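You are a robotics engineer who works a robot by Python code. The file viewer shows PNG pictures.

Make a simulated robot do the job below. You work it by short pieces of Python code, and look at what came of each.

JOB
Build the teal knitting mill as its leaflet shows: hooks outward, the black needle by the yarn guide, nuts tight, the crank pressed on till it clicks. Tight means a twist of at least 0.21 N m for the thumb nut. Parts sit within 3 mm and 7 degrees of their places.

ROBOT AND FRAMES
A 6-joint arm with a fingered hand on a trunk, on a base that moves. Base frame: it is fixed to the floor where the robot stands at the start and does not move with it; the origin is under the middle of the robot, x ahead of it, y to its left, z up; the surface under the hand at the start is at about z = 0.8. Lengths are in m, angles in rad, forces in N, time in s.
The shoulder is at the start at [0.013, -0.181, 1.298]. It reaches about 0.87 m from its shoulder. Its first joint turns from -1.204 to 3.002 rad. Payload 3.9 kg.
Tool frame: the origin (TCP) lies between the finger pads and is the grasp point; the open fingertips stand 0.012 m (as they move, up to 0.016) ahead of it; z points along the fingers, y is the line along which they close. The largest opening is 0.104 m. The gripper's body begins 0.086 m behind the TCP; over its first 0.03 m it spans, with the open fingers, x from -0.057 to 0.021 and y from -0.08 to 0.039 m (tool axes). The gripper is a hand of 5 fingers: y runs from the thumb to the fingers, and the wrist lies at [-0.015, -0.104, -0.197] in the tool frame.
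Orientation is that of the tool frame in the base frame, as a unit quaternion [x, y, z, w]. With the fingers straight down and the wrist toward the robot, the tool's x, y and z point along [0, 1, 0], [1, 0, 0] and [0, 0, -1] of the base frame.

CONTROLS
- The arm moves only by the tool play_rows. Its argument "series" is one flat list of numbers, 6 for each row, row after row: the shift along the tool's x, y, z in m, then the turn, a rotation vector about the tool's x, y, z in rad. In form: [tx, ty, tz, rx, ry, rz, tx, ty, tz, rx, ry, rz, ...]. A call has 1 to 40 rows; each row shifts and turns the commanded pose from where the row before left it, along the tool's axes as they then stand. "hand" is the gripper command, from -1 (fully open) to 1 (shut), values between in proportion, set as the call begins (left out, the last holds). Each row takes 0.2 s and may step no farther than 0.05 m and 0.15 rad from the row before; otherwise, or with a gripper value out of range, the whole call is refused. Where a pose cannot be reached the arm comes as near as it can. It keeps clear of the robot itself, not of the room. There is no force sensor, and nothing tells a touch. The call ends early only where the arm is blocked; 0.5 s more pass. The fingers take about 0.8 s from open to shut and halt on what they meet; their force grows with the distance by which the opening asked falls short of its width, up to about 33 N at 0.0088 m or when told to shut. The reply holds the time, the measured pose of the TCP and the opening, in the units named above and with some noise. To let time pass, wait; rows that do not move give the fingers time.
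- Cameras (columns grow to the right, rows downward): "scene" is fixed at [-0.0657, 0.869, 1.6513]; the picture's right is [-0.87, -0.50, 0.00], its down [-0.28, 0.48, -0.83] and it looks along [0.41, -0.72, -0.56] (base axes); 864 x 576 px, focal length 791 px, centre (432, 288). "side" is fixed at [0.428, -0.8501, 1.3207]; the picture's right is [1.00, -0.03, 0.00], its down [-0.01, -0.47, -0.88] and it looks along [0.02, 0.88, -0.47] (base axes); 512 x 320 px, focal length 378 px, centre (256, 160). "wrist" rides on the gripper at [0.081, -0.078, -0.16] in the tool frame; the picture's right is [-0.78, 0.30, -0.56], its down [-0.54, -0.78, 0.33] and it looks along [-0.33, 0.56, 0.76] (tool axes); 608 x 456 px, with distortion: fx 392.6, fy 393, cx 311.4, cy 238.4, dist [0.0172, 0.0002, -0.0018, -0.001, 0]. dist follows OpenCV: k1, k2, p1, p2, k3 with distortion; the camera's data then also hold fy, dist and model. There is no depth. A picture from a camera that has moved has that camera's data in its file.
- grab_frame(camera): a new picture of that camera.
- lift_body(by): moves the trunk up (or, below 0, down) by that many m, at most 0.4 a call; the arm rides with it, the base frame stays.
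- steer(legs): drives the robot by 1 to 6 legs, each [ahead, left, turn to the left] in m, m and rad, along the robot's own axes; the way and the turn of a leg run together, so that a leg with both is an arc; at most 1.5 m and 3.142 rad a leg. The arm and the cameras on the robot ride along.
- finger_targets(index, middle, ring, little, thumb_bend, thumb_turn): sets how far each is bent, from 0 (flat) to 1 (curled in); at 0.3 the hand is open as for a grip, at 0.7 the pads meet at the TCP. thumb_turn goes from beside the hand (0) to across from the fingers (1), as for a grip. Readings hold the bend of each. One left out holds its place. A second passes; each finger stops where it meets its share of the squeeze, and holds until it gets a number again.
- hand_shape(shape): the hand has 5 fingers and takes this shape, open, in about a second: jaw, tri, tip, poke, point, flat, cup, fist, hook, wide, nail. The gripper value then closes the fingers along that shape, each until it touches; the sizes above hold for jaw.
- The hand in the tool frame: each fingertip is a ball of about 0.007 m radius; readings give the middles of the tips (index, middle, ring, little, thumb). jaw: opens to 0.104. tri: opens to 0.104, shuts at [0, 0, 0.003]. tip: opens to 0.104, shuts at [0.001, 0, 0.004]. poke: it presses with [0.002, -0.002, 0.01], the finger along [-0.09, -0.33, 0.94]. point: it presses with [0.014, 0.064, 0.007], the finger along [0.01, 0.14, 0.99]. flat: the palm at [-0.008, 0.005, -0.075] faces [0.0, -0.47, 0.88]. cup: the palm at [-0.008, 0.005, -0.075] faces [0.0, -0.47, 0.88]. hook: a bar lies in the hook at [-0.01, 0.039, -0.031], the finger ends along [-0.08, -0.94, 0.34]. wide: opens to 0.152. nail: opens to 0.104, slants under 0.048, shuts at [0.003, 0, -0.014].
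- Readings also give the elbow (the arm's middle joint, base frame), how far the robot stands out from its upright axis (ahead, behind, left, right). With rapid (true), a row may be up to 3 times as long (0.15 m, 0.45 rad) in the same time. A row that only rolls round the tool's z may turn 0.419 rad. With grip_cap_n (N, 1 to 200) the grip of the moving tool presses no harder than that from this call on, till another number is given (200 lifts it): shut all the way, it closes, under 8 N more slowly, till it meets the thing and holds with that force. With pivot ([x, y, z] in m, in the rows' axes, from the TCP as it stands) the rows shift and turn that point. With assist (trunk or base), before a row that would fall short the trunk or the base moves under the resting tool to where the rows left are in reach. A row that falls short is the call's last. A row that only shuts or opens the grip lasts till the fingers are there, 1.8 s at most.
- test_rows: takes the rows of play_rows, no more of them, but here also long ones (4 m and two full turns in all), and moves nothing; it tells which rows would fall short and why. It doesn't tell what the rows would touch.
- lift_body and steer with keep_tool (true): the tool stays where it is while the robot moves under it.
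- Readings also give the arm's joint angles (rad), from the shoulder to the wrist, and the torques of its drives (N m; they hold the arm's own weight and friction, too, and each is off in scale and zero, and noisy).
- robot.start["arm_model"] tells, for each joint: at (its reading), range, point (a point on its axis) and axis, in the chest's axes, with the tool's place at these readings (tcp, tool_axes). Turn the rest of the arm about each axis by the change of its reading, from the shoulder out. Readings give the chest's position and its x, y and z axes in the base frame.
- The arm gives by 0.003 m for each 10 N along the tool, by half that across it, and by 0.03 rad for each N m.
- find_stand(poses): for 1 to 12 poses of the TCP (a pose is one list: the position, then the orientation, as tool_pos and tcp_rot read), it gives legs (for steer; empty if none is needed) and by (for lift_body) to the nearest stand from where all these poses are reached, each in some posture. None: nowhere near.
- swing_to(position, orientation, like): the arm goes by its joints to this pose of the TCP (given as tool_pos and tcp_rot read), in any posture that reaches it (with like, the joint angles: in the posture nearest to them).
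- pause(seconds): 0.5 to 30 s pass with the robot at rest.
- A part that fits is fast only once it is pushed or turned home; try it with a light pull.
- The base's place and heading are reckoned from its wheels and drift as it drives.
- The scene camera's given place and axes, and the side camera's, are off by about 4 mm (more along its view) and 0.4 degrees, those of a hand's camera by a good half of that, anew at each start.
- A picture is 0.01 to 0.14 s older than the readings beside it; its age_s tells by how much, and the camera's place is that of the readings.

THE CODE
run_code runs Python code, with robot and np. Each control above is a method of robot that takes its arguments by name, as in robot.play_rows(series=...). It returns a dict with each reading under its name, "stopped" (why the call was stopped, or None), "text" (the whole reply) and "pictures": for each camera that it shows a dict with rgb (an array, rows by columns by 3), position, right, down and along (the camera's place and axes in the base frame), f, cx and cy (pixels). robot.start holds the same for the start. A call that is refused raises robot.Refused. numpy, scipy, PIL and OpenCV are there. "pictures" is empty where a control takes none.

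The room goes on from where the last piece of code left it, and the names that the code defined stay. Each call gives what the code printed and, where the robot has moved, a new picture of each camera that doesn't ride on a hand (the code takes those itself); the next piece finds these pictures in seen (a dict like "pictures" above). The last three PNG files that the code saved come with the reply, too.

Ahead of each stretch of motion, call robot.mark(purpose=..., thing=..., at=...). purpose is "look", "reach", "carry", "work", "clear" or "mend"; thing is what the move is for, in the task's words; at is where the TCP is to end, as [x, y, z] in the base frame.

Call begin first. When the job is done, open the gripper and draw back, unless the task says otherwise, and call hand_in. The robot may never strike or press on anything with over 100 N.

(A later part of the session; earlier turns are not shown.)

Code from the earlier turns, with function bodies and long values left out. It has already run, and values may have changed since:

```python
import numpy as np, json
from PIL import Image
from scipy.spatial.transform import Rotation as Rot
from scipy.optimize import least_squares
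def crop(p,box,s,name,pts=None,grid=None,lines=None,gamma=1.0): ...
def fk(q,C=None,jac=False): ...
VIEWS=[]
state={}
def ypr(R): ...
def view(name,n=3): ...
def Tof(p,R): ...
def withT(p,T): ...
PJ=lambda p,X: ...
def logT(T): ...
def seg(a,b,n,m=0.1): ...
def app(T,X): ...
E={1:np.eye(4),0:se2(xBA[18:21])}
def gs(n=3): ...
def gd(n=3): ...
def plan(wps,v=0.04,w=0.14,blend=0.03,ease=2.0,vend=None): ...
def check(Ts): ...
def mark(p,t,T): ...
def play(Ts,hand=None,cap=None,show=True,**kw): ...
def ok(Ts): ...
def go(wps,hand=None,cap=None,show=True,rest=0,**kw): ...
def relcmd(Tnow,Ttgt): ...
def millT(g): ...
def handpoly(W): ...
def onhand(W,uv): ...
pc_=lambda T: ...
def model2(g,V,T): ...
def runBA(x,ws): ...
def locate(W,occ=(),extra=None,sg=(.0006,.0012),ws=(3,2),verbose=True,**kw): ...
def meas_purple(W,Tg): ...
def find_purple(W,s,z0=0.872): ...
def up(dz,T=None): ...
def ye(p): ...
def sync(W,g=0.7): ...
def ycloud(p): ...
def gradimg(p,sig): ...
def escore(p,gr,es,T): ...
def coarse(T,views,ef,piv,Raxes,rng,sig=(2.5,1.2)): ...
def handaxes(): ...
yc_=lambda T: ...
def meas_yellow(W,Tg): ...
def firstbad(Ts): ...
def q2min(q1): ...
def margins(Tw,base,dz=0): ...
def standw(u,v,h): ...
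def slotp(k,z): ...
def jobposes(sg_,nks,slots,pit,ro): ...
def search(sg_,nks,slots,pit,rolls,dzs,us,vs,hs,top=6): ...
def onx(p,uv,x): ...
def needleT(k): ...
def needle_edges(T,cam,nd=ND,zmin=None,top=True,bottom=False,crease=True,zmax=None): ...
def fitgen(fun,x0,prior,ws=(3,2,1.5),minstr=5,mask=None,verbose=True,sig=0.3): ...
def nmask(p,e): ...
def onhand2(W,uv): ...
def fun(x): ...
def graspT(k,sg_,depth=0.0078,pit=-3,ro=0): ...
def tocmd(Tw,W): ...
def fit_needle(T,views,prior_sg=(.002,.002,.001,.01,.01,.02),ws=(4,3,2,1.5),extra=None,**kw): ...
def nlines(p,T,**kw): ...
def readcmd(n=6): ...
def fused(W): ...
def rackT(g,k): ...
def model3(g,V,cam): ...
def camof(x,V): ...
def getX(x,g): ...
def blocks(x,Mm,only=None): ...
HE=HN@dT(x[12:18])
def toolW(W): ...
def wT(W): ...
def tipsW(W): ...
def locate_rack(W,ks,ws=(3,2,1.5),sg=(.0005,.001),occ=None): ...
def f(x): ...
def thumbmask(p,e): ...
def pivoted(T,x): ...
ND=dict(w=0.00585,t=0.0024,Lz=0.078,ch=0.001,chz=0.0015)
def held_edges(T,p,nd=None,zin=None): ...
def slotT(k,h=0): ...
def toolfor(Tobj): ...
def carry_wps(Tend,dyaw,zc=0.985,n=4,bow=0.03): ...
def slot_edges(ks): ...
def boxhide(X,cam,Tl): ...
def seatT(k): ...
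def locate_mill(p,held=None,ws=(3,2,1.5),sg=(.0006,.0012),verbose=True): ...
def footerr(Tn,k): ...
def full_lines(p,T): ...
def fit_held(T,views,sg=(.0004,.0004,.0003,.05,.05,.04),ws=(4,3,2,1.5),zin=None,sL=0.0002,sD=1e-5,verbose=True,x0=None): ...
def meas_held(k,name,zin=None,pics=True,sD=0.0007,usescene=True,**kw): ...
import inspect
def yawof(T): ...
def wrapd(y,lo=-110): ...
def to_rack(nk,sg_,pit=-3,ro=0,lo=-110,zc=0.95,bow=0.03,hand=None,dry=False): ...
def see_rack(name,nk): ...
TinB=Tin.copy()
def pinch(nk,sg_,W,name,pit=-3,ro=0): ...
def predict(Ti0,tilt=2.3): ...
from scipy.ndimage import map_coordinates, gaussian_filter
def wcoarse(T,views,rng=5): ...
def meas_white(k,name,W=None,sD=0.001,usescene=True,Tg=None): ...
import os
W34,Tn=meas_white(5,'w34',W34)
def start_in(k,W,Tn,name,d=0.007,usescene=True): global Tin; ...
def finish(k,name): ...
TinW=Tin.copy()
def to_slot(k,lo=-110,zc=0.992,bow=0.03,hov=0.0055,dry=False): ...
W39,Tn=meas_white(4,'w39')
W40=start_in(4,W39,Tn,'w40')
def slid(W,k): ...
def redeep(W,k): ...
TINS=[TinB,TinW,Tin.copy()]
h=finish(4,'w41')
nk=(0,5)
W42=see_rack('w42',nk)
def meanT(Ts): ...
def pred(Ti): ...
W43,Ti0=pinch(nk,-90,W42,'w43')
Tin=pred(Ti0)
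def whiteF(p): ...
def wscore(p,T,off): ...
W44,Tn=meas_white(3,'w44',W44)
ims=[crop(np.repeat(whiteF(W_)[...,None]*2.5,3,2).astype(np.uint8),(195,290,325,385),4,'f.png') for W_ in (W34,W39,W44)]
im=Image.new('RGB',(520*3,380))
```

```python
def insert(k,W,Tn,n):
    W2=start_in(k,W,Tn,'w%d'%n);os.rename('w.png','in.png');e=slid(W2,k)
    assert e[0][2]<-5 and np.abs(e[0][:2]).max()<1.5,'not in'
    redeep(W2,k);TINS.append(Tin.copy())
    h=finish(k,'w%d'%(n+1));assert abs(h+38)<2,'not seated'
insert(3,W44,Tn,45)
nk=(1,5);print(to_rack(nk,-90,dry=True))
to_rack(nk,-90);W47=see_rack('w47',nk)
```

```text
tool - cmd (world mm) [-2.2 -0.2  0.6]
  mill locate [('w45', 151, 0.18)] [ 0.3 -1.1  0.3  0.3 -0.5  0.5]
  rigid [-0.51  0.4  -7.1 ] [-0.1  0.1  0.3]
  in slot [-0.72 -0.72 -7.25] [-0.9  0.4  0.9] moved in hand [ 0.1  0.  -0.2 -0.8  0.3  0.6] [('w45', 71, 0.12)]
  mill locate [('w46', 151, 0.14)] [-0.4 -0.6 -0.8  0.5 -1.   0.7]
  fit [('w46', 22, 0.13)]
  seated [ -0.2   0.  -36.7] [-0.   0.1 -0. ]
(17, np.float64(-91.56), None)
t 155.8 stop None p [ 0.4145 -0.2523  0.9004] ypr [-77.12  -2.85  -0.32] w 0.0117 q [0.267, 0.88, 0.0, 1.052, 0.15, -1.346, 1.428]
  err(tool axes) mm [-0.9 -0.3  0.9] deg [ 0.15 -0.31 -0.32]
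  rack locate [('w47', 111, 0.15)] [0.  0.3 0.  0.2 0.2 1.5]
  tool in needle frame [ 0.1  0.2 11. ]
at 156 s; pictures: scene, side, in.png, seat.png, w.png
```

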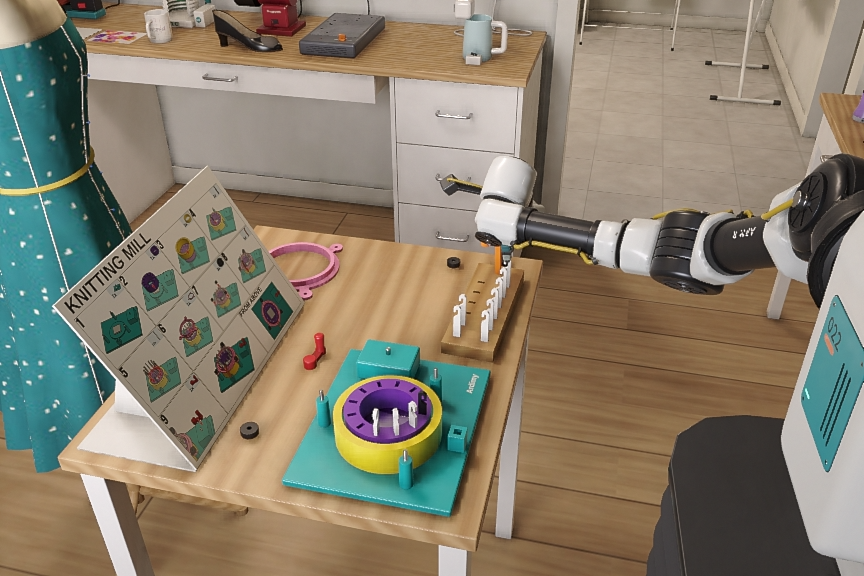

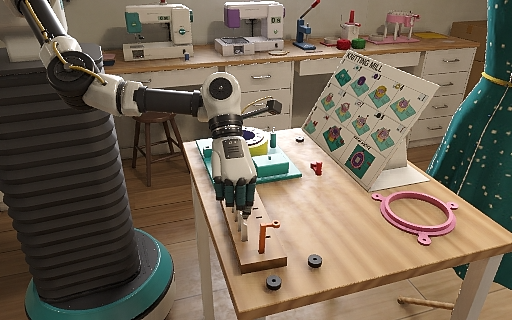

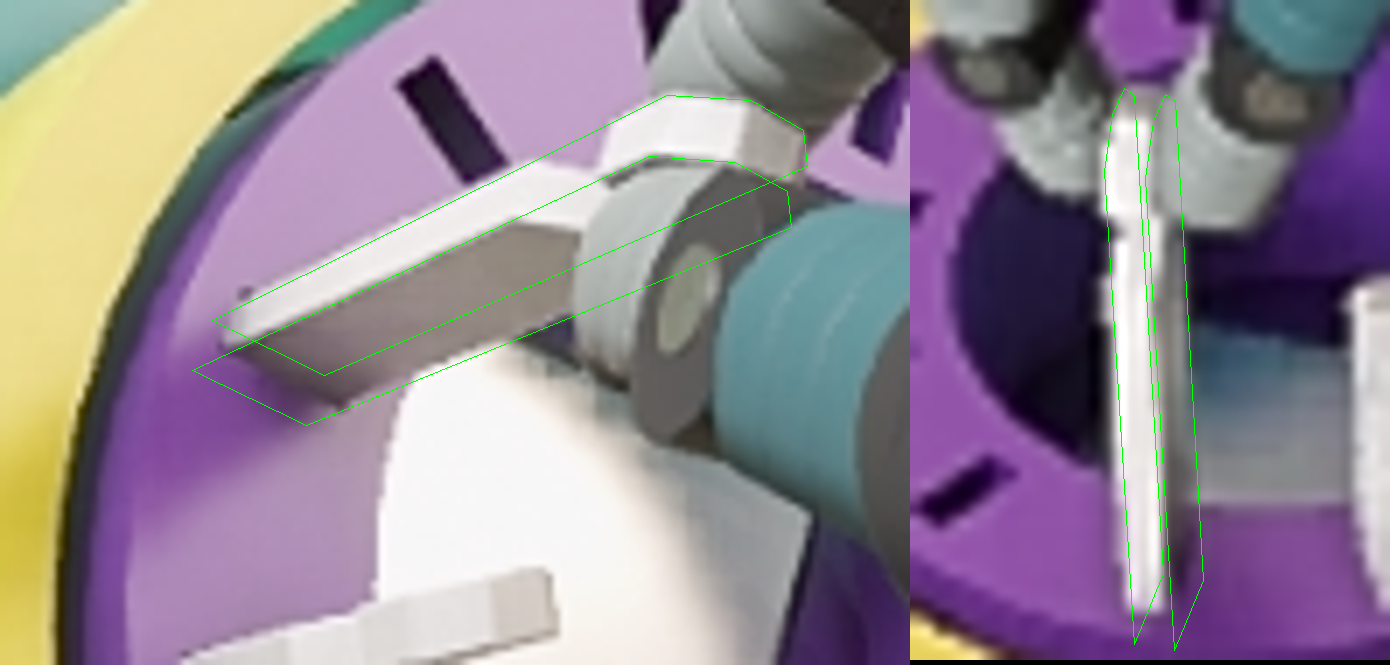

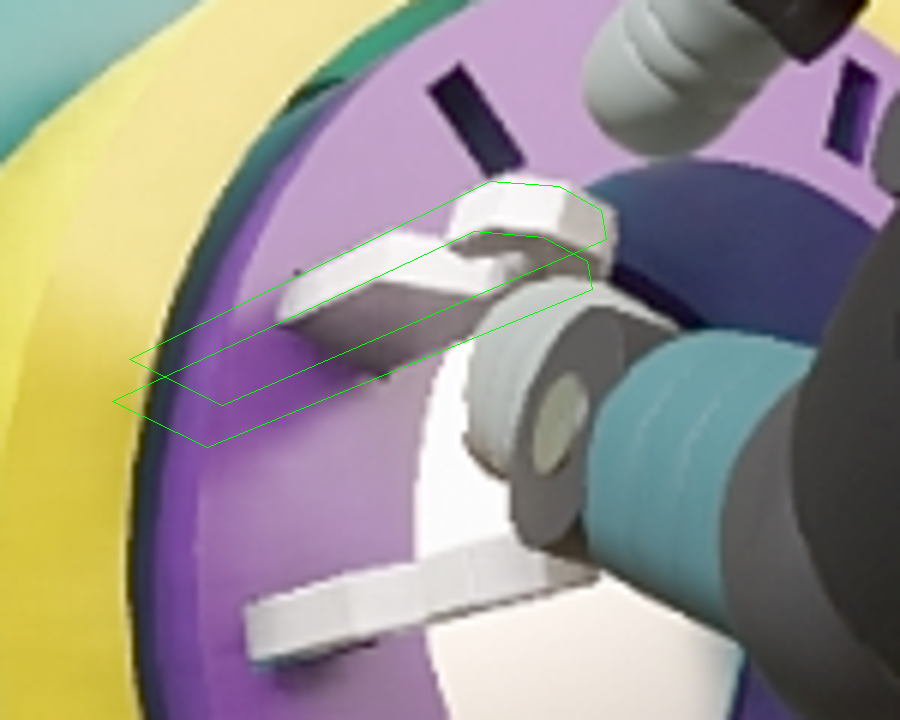

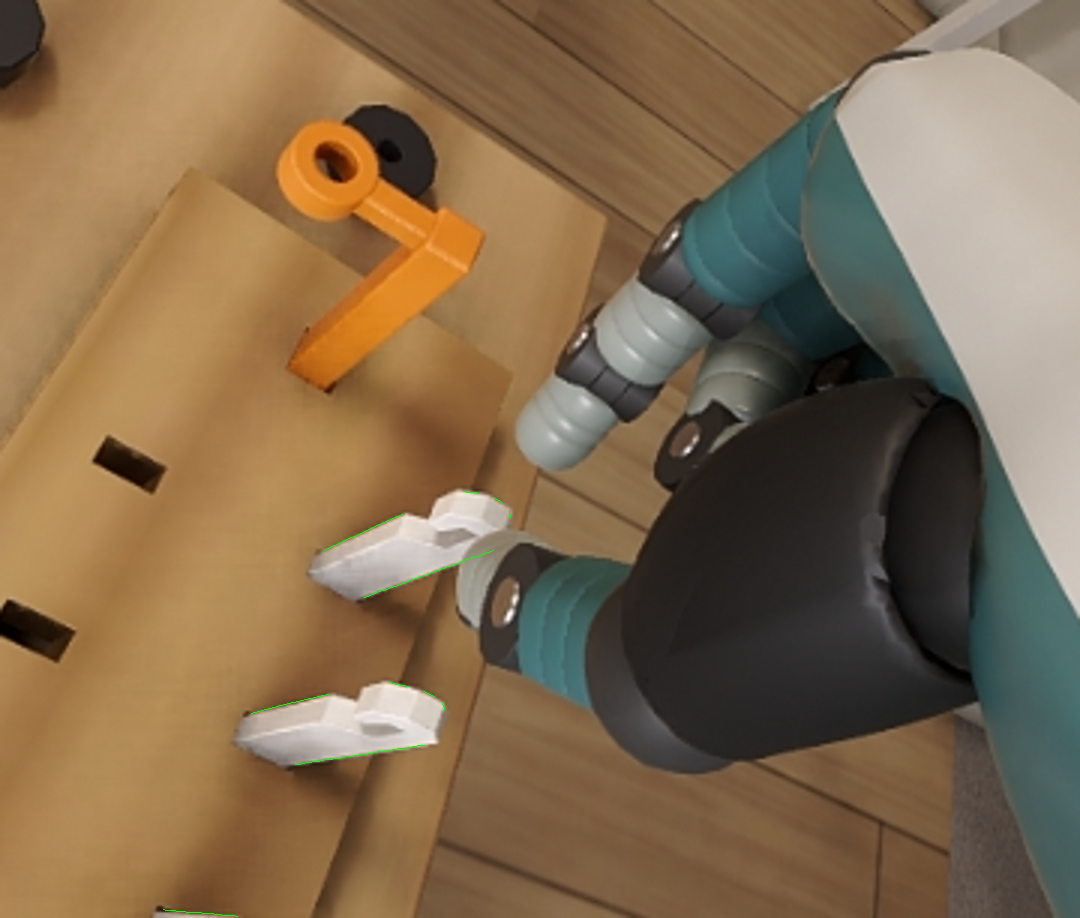

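```python
Tin=meanT(TINS[1:])
def dry_slot(k,lo=-110,zc=0.992,bow=0.03,frm=None):
    c0=state['cmd'].copy()
    Te=toolfor(Tof(-state['DEL'],np.eye(3))@slotT(k,0.0055))
    dy=wrapd(yawof(Te),lo)-wrapd(yawof(c0),lo)
    b=up(0);b[2,3]=zc-0.012
    wps=[b]+carry_wps(Te,dy,zc=zc,n=4,bow=bow)+[Te,up(-0.034,Te)]
    Ts=plan(wps,v=0.04,w=0.145)
    base=np.array([state['r']['robot x, y, heading']]*2)
    m,Q=margins(np.array([Te,up(-0.034,Te)]),base)
    return k,ok(Ts),check(Ts),m.round(2)
for k in(2,1,0):print(dry_slot(k))
```

```text
(2, None, (np.float64(1.3155), np.float64(0.0), np.float64(1.23), array([ 0.1 , -0.2 ,  0.  ,  0.03, -0.35, -0.97,  3.  ])), array([-7.02, -7.82]))
(1, None, (np.float64(1.3159), np.float64(0.0), np.float64(1.23), array([ 0.29, -0.22,  0.  ,  0.03, -0.17, -1.13,  3.  ])), array([-8.11, -9.5 ]))
(0, None, (np.float64(1.3166), np.float64(0.0), np.float64(1.23), array([ 0.48, -0.21,  0.  ,  0.03,  0.02, -1.2 ,  3.  ])), array([-7.43, -8.35]))
at 156 s; pictures: scene, side
```

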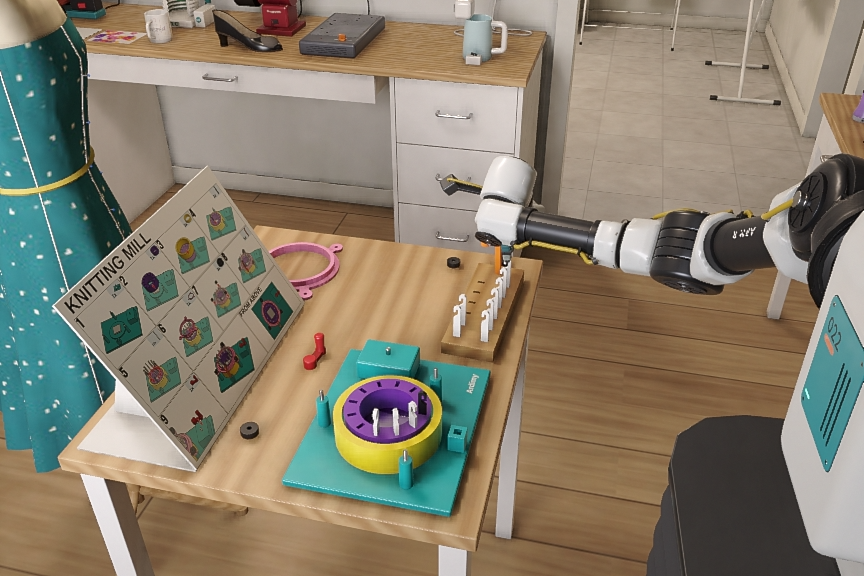

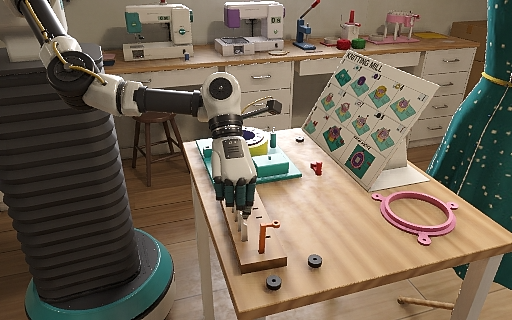

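```python
am=robot.start['arm_model'];TCP0=Tof(np.array(am['tcp']),Rot.from_matrix(np.array(am['tool_axes']).T).as_matrix())
for n in['fk','fkv']:exec(inspect.getsource(globals()[n]).replace('T0','TCP0'),globals())
print((fk(np.array(state['r']['joint angles']))[:3,3]-state['cmd'][:3,3]).round(4))
res=[dry_slot(k) for k in(2,1,0)]
for r_ in res:print(r_)
assert res[0][1] is None
W48,Ti0=pinch(nk,-90,W47,'w48');Tin=pred(Ti0);os.rename('w.png','g.png')
print(to_slot(2,dry=True));to_slot(2)
W49,Tn=meas_white(2,'w49')
```

```text
[-0.0024  0.0029  0.0014]
(2, None, (np.float64(0.0001), np.float64(0.33), np.float64(0.11), array([ 0.3 , -0.  ,  0.  ,  1.67, -0.42, -1.37,  0.59])), array([0.16, 0.14]))
(1, None, (np.float64(0.0001), np.float64(0.25), np.float64(0.1), array([ 0.48, -0.04,  0.  ,  1.36, -0.69, -1.52,  1.09])), array([0.18, 0.17]))
(0, None, (np.float64(0.0001), np.float64(0.13), np.float64(0.11), array([ 0.69, -0.01,  0.  ,  1.  , -0.73, -1.73,  1.58])), array([0.2 , 0.26]))
t 157.8 stop None p [ 0.4155 -0.2531  0.8815] ypr [-7.771e+01 -2.540e+00  7.000e-02] w 0.0006 q [0.286, 0.848, 0.0, 0.99, 0.12, -1.295, 1.436]
  err(tool axes) mm [0.  0.5 1. ] deg [ 0.6  -0.13  0.03]
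  bend [0.68, 0.94, 0.96, 0.97, 0.7, 1.0] tips [[0.0008, 0.0079, 0.004], [-0.0072, -0.0039, -0.0497], [-0.0246, -0.0067, -0.0566], [-0.0357, -0.0082, -0.0633], [-0.0001, -0.0079, 0.003]]
  rack locate [('w48', 62, 0.1)] [ 1.1 -0.3 -1.5 -0.3  0.5  0.5]
  fit [('w48', 30, 0.17)]
  needle moved [ 0.46 -0.72 -0.   -0.12  0.53  0.6 ]  in hand vs black [-0.4  -0.77 -3.37 -2.88  0.7  -0.39]
(21, np.float64(62.209999999999994), None)
t 162.4 stop None p [0.4209 0.2209 0.9467] ypr [-15.61  -4.13  -0.25] w 0.0 q [0.346, -0.012, 0.0, 1.747, -0.421, -1.48, 0.539]
  err(tool axes) mm [-0.4 -0.4  0.1] deg [0.04 0.3  0.13]
  mill locate [('w49', 181, 0.17)] [-0.4 -1.3 -1.1  0.4 -0.3 -0.1]
  coarse [ 1.2  -1.5  -3.6   1.16] [-0.15 -0.1   0.34  0.17  0.26]
  coarse foot [-0.33 -4.35  6.3 ] [-3.7  0.3 -0.1]
  foot (radial,tang,height) [ 0.65 -2.72  6.86] [-1.8 -0.2  2.2] [('w49', 98, 0.15), ('scene', 56, 0.14)] x [ 8.200e-01 -7.000e-02  2.600e-01  1.500e+01  2.957e+01  3.965e+01
 -1.000e-02  3.000e-02  5.000e-01  1.200e-01] 
  vs prior [ 0.21 -0.19  1.   -1.84  0.03  2.27]
at 162 s; pictures: scene, side, g.png, w.png
```

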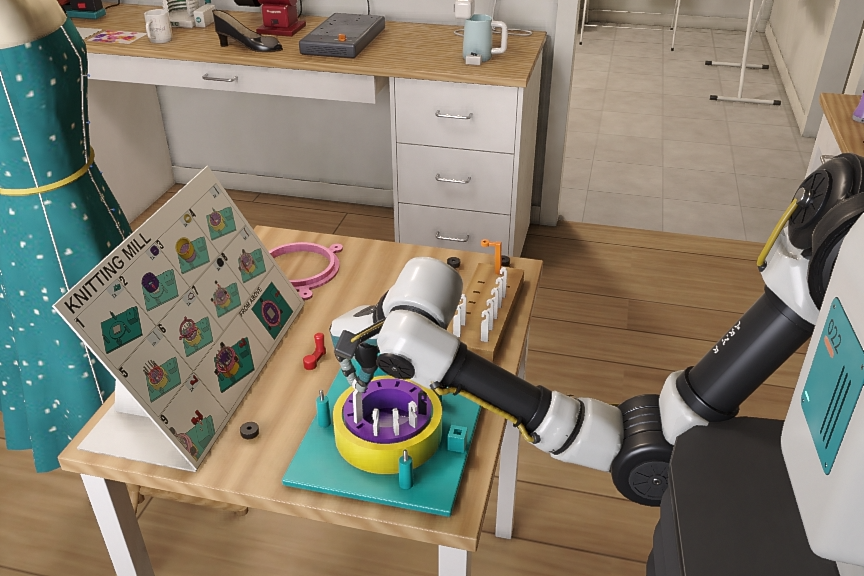

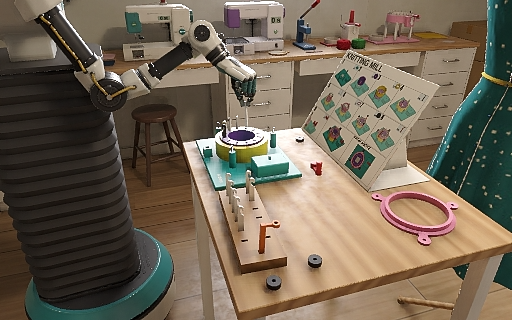

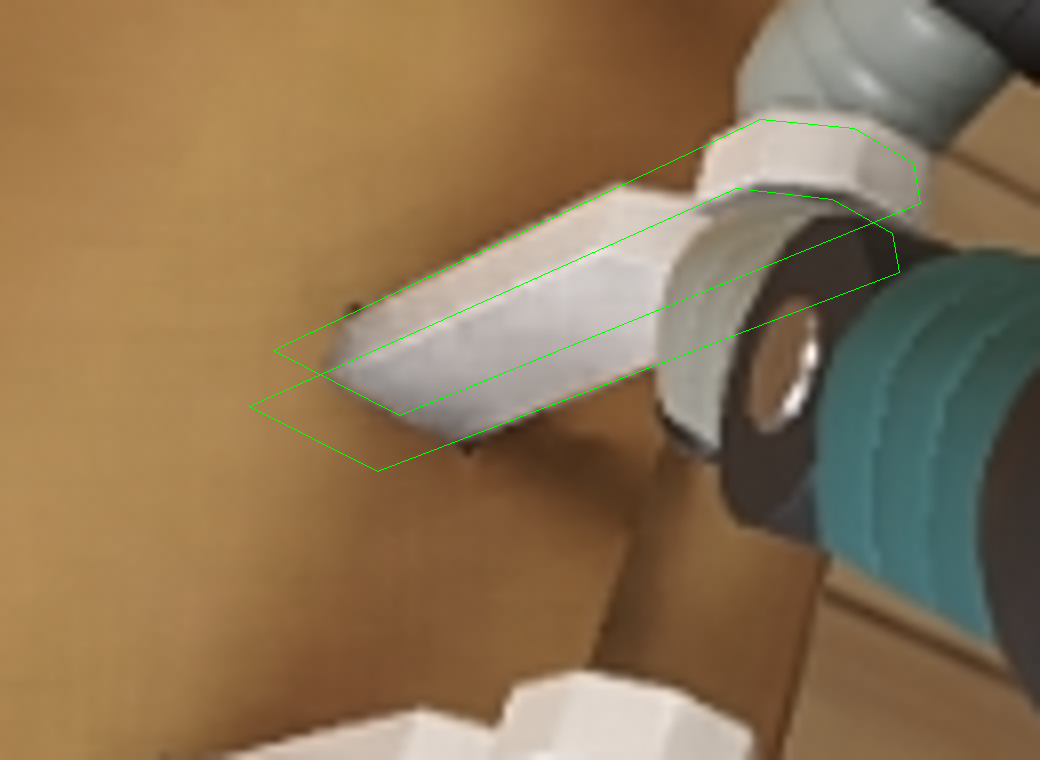

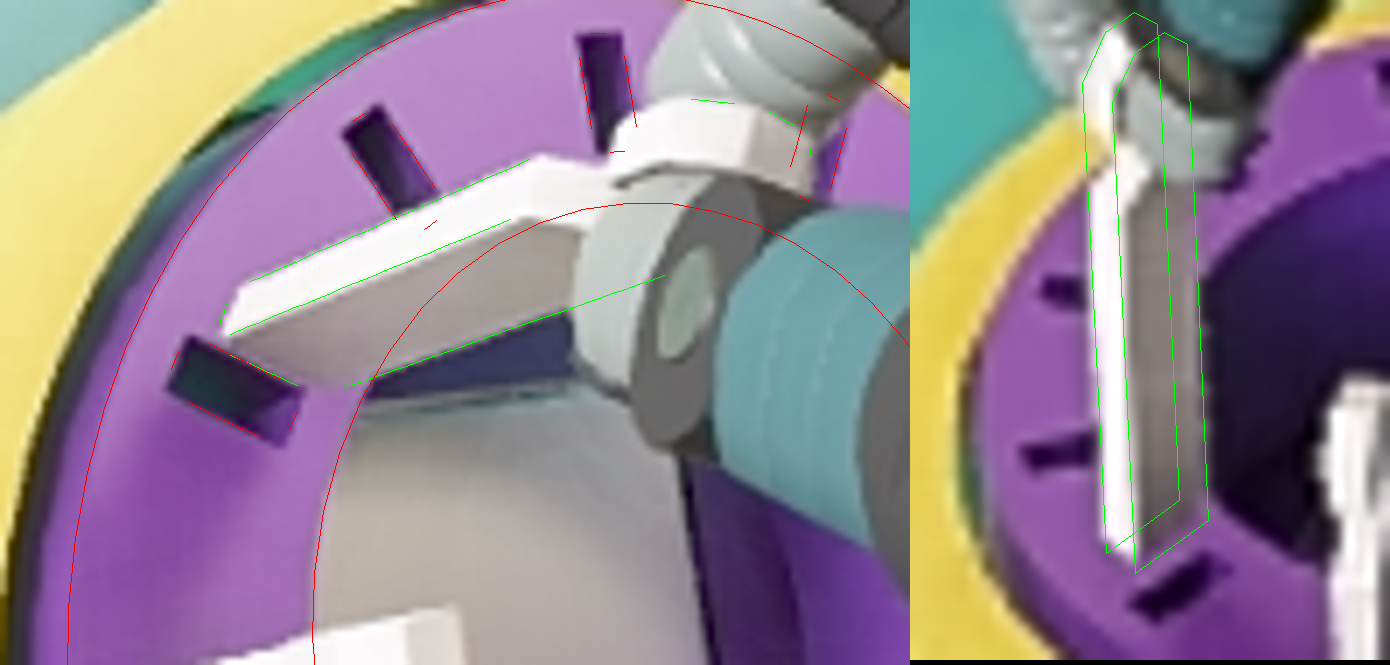

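```python
insert(2,W49,Tn,50)
nk=(1,4);print(to_rack(nk,-90,dry=True))
to_rack(nk,-90);W52=see_rack('w52',nk)
```

```text
tool - cmd (world mm) [-2.1 -0.   0.9]
  mill locate [('w50', 177, 0.17)] [-0.6 -1.3 -0.   0.1  0.4  0.2]
  rigid [ 0.2   0.59 -7.31] [0.2 0.1 0.5]
  in slot [ 0.19  0.81 -2.9 ] [0.6 0.2 0.7] moved in hand [ 0.1 -0.2  4.4  0.3  0.1  0.2] [('w50', 37, 0.6)]
Traceback (most recent call last):
  File "code98", line 1, in <module>
    insert(2,W49,Tn,50)
    ~~~~~~^^^^^^^^^^^^^
  File "code94", line 3, in insert
    assert e[0][2]<-5 and np.abs(e[0][:2]).max()<1.5,'not in'
           ^^^^^^^^^^^^^^^^^^^^^^^^^^^^^^^^^^^^^^^^^
AssertionError: not in
at 164 s; pictures: scene, side, in.png
```

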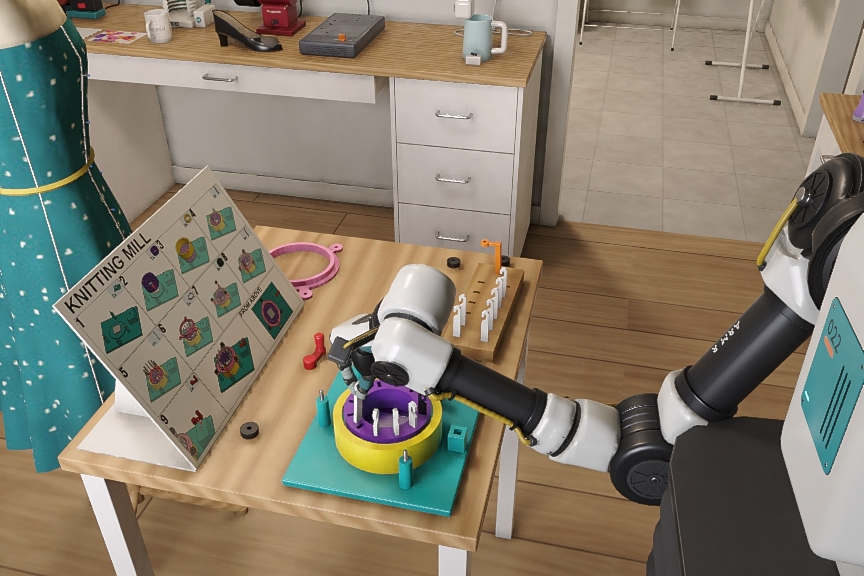

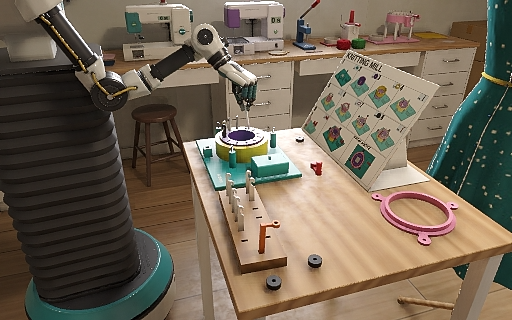

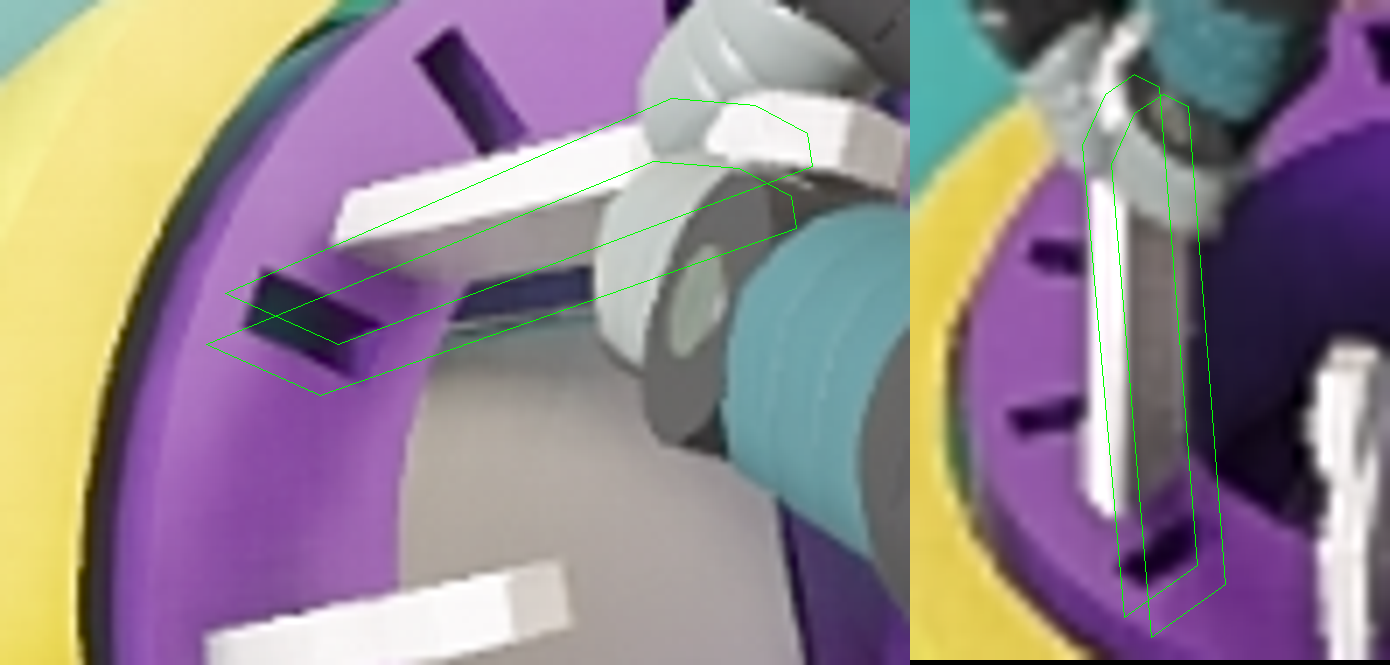

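```python
W50=[v for v in VIEWS if v['name']=='w50'][-1]
print(state['r']['fingertips'],state['r']['bend'])
s=gs(6);sl_=locate_mill(s,None,verbose=False);Wl=withT(W50,W50['Tt']@HE);d=gd(6)
Tr=W50['Tt']@Tin
# hand-picked corners in the wrist picture: foot outer far / near, top corners
obs={'ff':((343/7+195-.43,192/7+290-.43),(ND['w'],-ND['t'],-0.0765)),'fn':((333/7+195-.43,243/7+290-.43),(ND['w'],ND['t'],-0.0765))}
def res(x):
    T=pivoted(Tr,x);o=[]
    for uv,X in obs.values():o+=list(PJ(Wl,app(T,X))[0]-uv)
    o+=list((PJ(Wl,app(T,[-0.0025,ND['t'],0]))[0]-(845/7+195-.43,160/7+290-.43))*0.5)
    o+=list((PJ(sl_,app(T,[ND['w'],0,-0.077]))[0]-(u0+ (1103-910)/12-.46,v0+515/12-.46)))
    return np.r_[o,x[:2]/0.002,x[2]/0.02,x[3:]/0.3]
u_,v_=PJ(s,app(Tr,[0,0,-0.05]))[0];u0,v0=int(round(u_-20)),int(round(v_-35))
x=least_squares(res,np.zeros(6)).x;Tq=pivoted(Tr,x);print(res(x).round(1),footerr(Tq,2))
Tq=fit_held(Tq,[Wl,sl_],sg=(.001,.001,.001,.05,.05,.1),sD=0.001,ws=(2,1.5,1.5),verbose=True);print(footerr(Tq,2),(logT(np.linalg.inv(Tr)@Tq)*[1000,1000,1000,57.3,57.3,57.3]).round(1))
crop(Wl,(215,280,345,375),8,'w.png',lines=full_lines(Wl,Tq),gamma=0.9)
crop(s,(u_-20,v_-40,u_+20,v_+20),14,'s.png',lines=full_lines(sl_,Tq))
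u_,v_=PJ(d,app(Tq,[0,0,-0.04]))[0];crop(d,(u_-25,v_-30,u_+25,v_+25),14,'d.png',lines=full_lines(d,Tq))
```

```text
[[0.0013, 0.0062, 0.004], [-0.0082, -0.0031, -0.0565], [-0.0246, -0.0046, -0.0625], [-0.037, -0.0071, -0.0683], [-0.0005, -0.0066, 0.002]] [0.7, 0.99, 1.0, 1.0, 0.71, 1.0]
[ 0.3 -0.2 -0.3  0.2  0.1  0.2  0.1 -0.1  0.6  0.2  0.4 -0.4 -0.4  0.5] (array([-3.73972848, -9.85602825,  1.06897376]), array([-7.24284986,  4.48820598,  8.30769289]))
  fit [('w50', 88, 0.11), ('scene', 55, 0.08)]
(array([-3.27411974, -8.99343751,  2.73754988]), array([-7.63012419,  2.39937646,  8.17651801])) [-1.1  1.3  9.3 -7.9  2.3  7.7]
at 164 s; pictures: w.png, s.png, d.png
```

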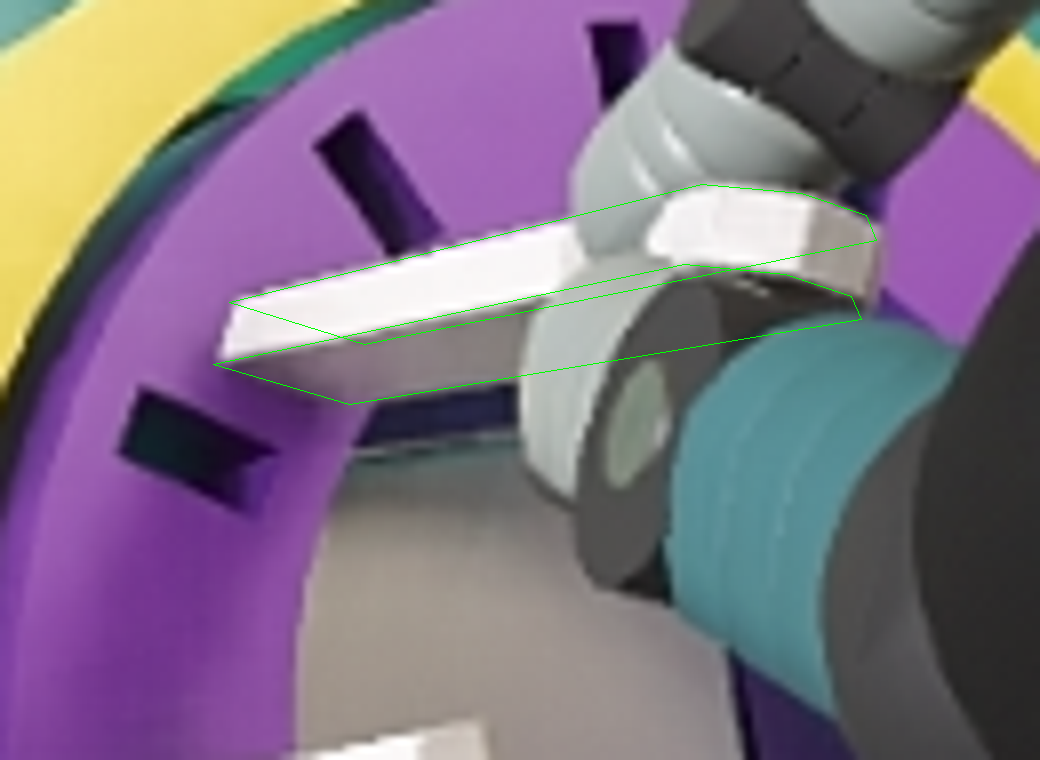

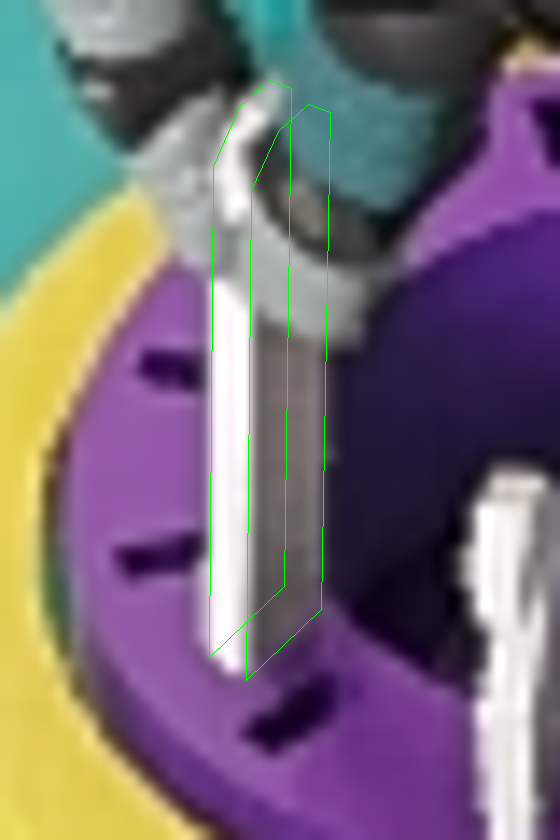

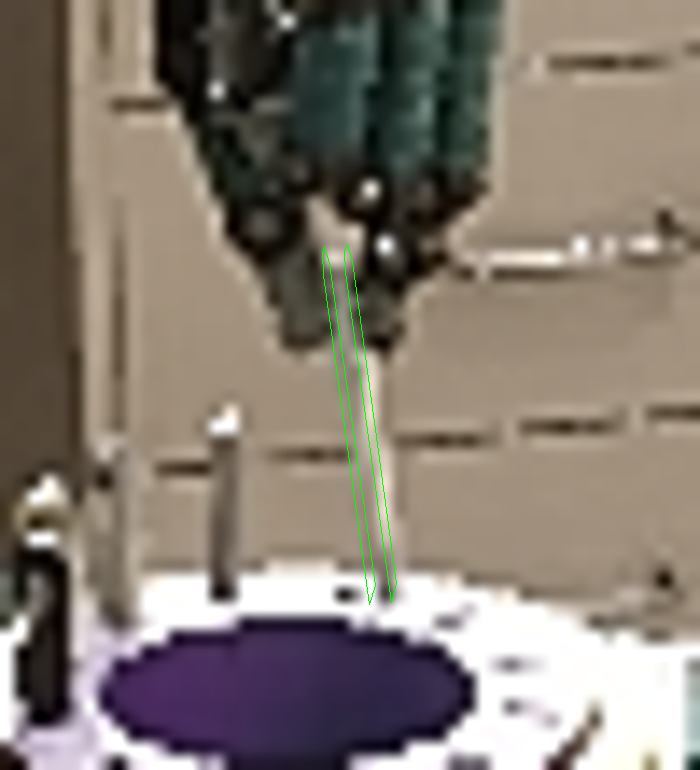

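```python
Tin=np.linalg.inv(W50['Tt'])@Tq
Te=relcmd(Tq,slotT(2,0.004));print(ypr(Te[:3,:3]),(Te[:3,3]-state['cmd'][:3,3])*1000)
print(ok(plan([up(0.004),Te,up(-0.028,Te)])))
mark('mend','white needle',Te)
go([up(0.003),up(0.002,Te),Te],v=0.005,w=0.06,ease=1.0,rest=2)
W51,Tn=meas_white(2,'w51')
```

```text
[-25.8    5.52   0.54] [0.04357676 1.17013925 1.84450756]
None
t 165.8 stop None p [0.4207 0.2222 0.9366] ypr [-25.64   5.55   0.65] w 0.0005 q [0.438, 0.014, 0.0, 1.627, -0.37, -1.644, 0.707]
  err(tool axes) mm [ 0.1 -0.4 -1.7] deg [ 0.03  0.09 -0.16]
  mill locate [('w51', 133, 0.18)] [-1.  -1.6 -0.3  0.3 -0.   0. ]
  coarse [ 1.11 -0.1  -0.1   1.14] [-0.42 -0.09 -0.35  0.73 -0.28]
  coarse foot [-0.31 -0.13  3.72] [-0.4 -0.4 -0.2]
  foot (radial,tang,height) [-0.7  -0.19  3.52] [ 0.1 -0.5 -1.2] [('w51', 89, 0.07), ('scene', 60, 0.13)] x [  0.38  -0.46   0.14   4.08   6.75 -16.63   0.02   0.08  -0.4    0.2 ] 
  vs prior [-0.81 -0.22 -0.55  0.26 -0.5  -0.96]
at 166 s; pictures: scene, side, w.png
```

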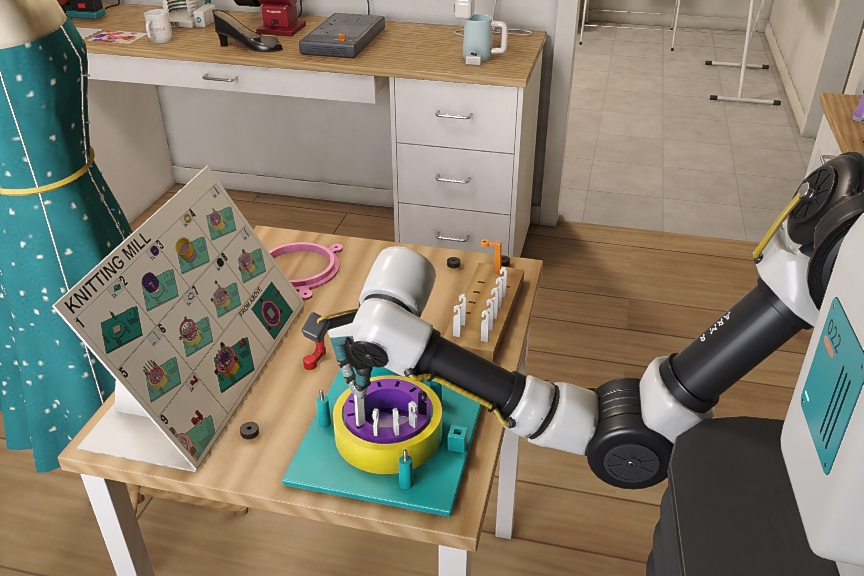

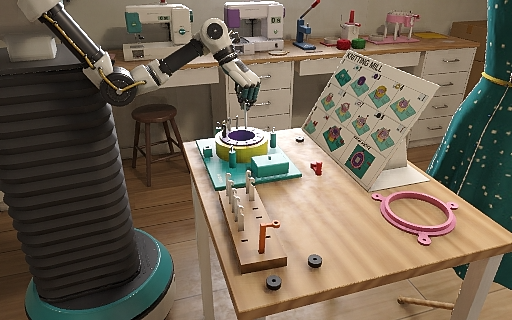

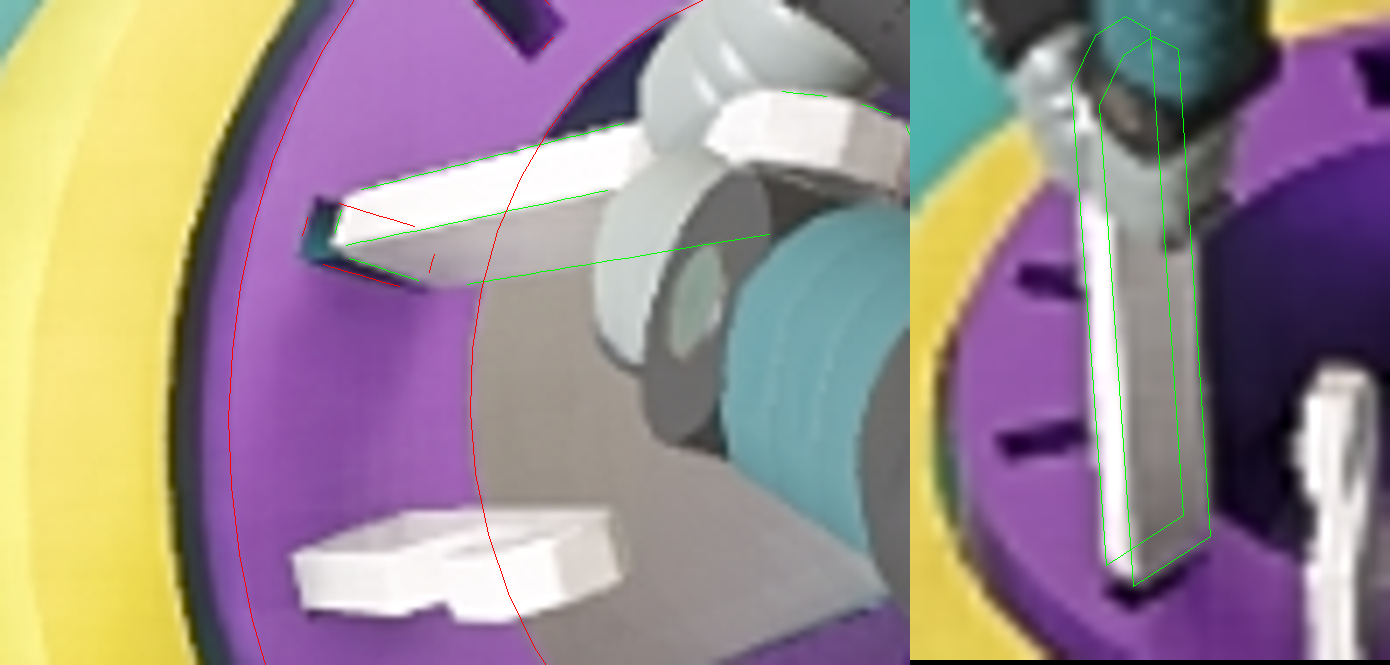

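```python
def start_in(k,W,Tn,name,d=0.006,deep=0.026):
    global Tin
    Tin=np.linalg.inv(W['Tt'])@Tn;h0=footerr(Tn,k)[0][2]/1000
    state['DEL']=W['Tt'][:3,3]-(E[state['stand']]@state['cmd'])[:3,3];print('  tool - cmd (world mm)',(state['DEL']*1000).round(1))
    state['Tdeep']=relcmd(Tn,slotT(k,-deep));state['deep']=deep
    hs=[min(h0-0.0003,0.0035),0.0022,0.001,-0.0003,-0.002,-0.004,-d,-d]
    Ts=[relcmd(Tn,slotT(k,h_)) for h_ in hs];assert ok(Ts) is None
    play(Ts,show=False)
    W2=view(name);s=gs(4)
    Wl=locate_mill(W2,toolW(W2)@Tin,sg=(.0015,.0015),ws=(4,3,2,1.5));sl_=locate_mill(s,W2['Tt']@Tin,verbose=False)
    Tr=W2['Tt']@Tin;print('  rigid',footerr(Tr,k)[0].round(2),footerr(Tr,k)[1].round(1))
    a=crop(Wl,(195,290,325,385),7,'w.png',lines=full_lines(Wl,Tr),gamma=0.7)
    u_,v_=PJ(s,app(Tr,[0,0,-0.05]))[0];b=crop(s,(u_-20,v_-35,u_+20,v_+20),12,'s.png',lines=full_lines(sl_,Tr))
    im=Image.new('RGB',(a.width+b.width,max(a.height,b.height)));im.paste(a,(0,0));im.paste(b,(a.width,0));im.save('w.png');os.remove('s.png')
    return W2
def redeep(W,k):
    Tr=W['Tt']@Tin;T=state['cmd'].copy()
    p=relcmd(Tr,slotT(k,-state['deep']))[:3,3];T[:3,3]=0.5*(p+state['Tdeep'][:3,3]);state['Tdeep']=T
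W52=start_in(2,W51,Tn,'w52',deep=0.019);e=slid(W52,2)
```

```text
tool - cmd (world mm) [-2.2  0.1  1.1]
  mill locate [('w52', 131, 0.16)] [-1.2 -0.8  0.5  0.1 -0.1 -0.1]
  rigid [ 0.32 -0.07 -6.6 ] [ 0.2  0.2 -0.2]
  in slot [ 0.05  0.11 -6.97] [ 0.3  0.4 -1.5] moved in hand [ 0.   0.1 -0.4  0.1  0.2 -1.2] [('w52', 55, 0.07)]
at 168 s; pictures: scene, side, w.png
```

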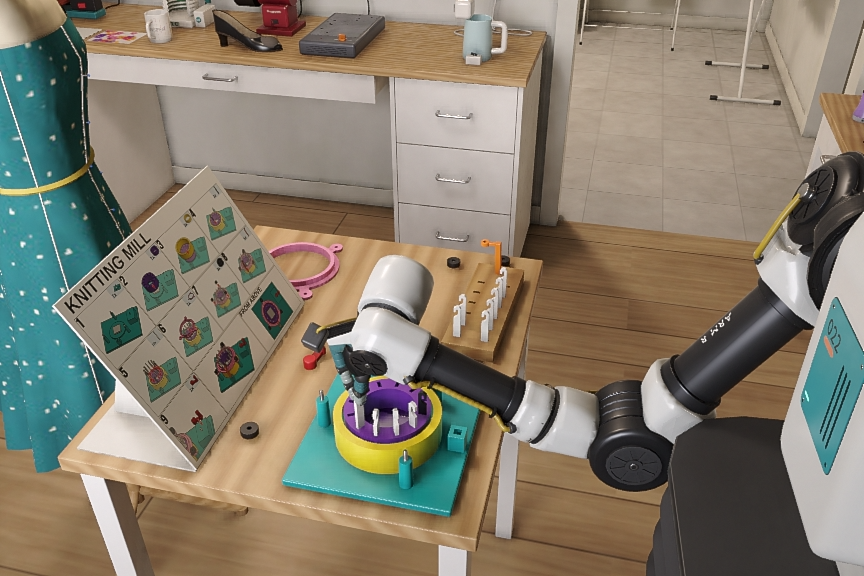

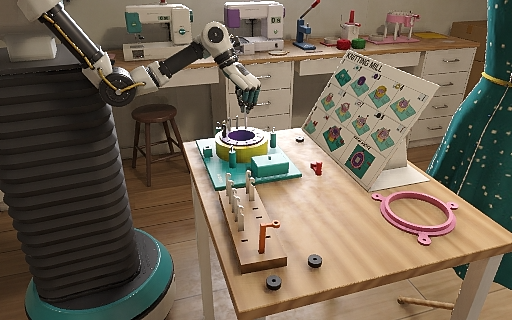

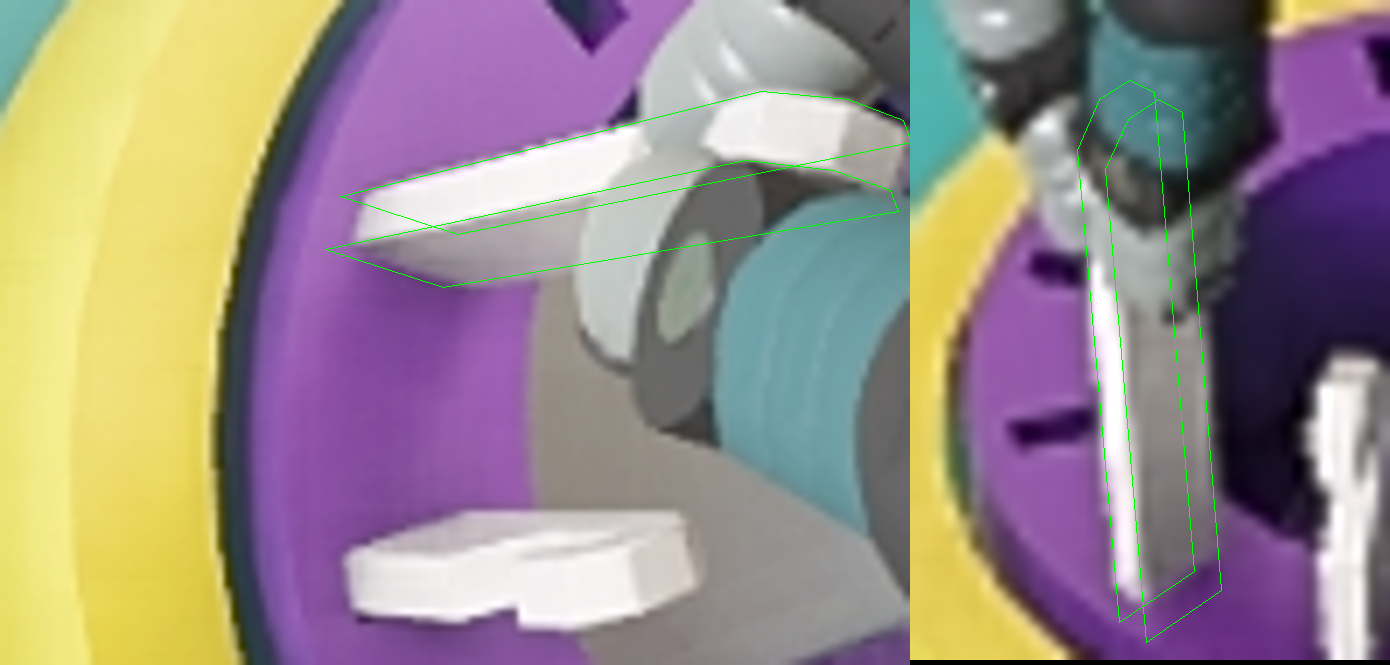

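```python
redeep(W52,2);mark('carry','white needle',state['Tdeep'])
hh=finish(2,'w53');assert abs(hh+38)<2.5
nk=(1,4);print(to_rack(nk,-90,dry=True))
to_rack(nk,-90);W54=see_rack('w54',nk)
```

```text
mill locate [('w53', 124, 0.17)] [-1.3 -0.6 -0.3  0.1 -0.2 -0.2]
  fit [('w53', 18, 0.08)]
  seated [ -0.3   0.4 -37.8] [0.4 0.2 0.4]
(17, np.float64(-52.8), None)
t 174.0 stop None p [ 0.4083 -0.2191  0.8989] ypr [-77.25  -2.91   0.25] w 0.0127 q [0.185, 0.873, 0.0, 1.213, 0.157, -1.436, 1.511]
  err(tool axes) mm [ 0.3 -0.1  2.4] deg [ 0.09  0.26 -0.19]
  rack locate [('w54', 110, 0.16)] [-0.   0.3 -1.1 -0.3  0.5  1.6]
  tool in needle frame [ 0.1 -0.3 11.4]
at 174 s; pictures: scene, side, seat.png, w.png
```

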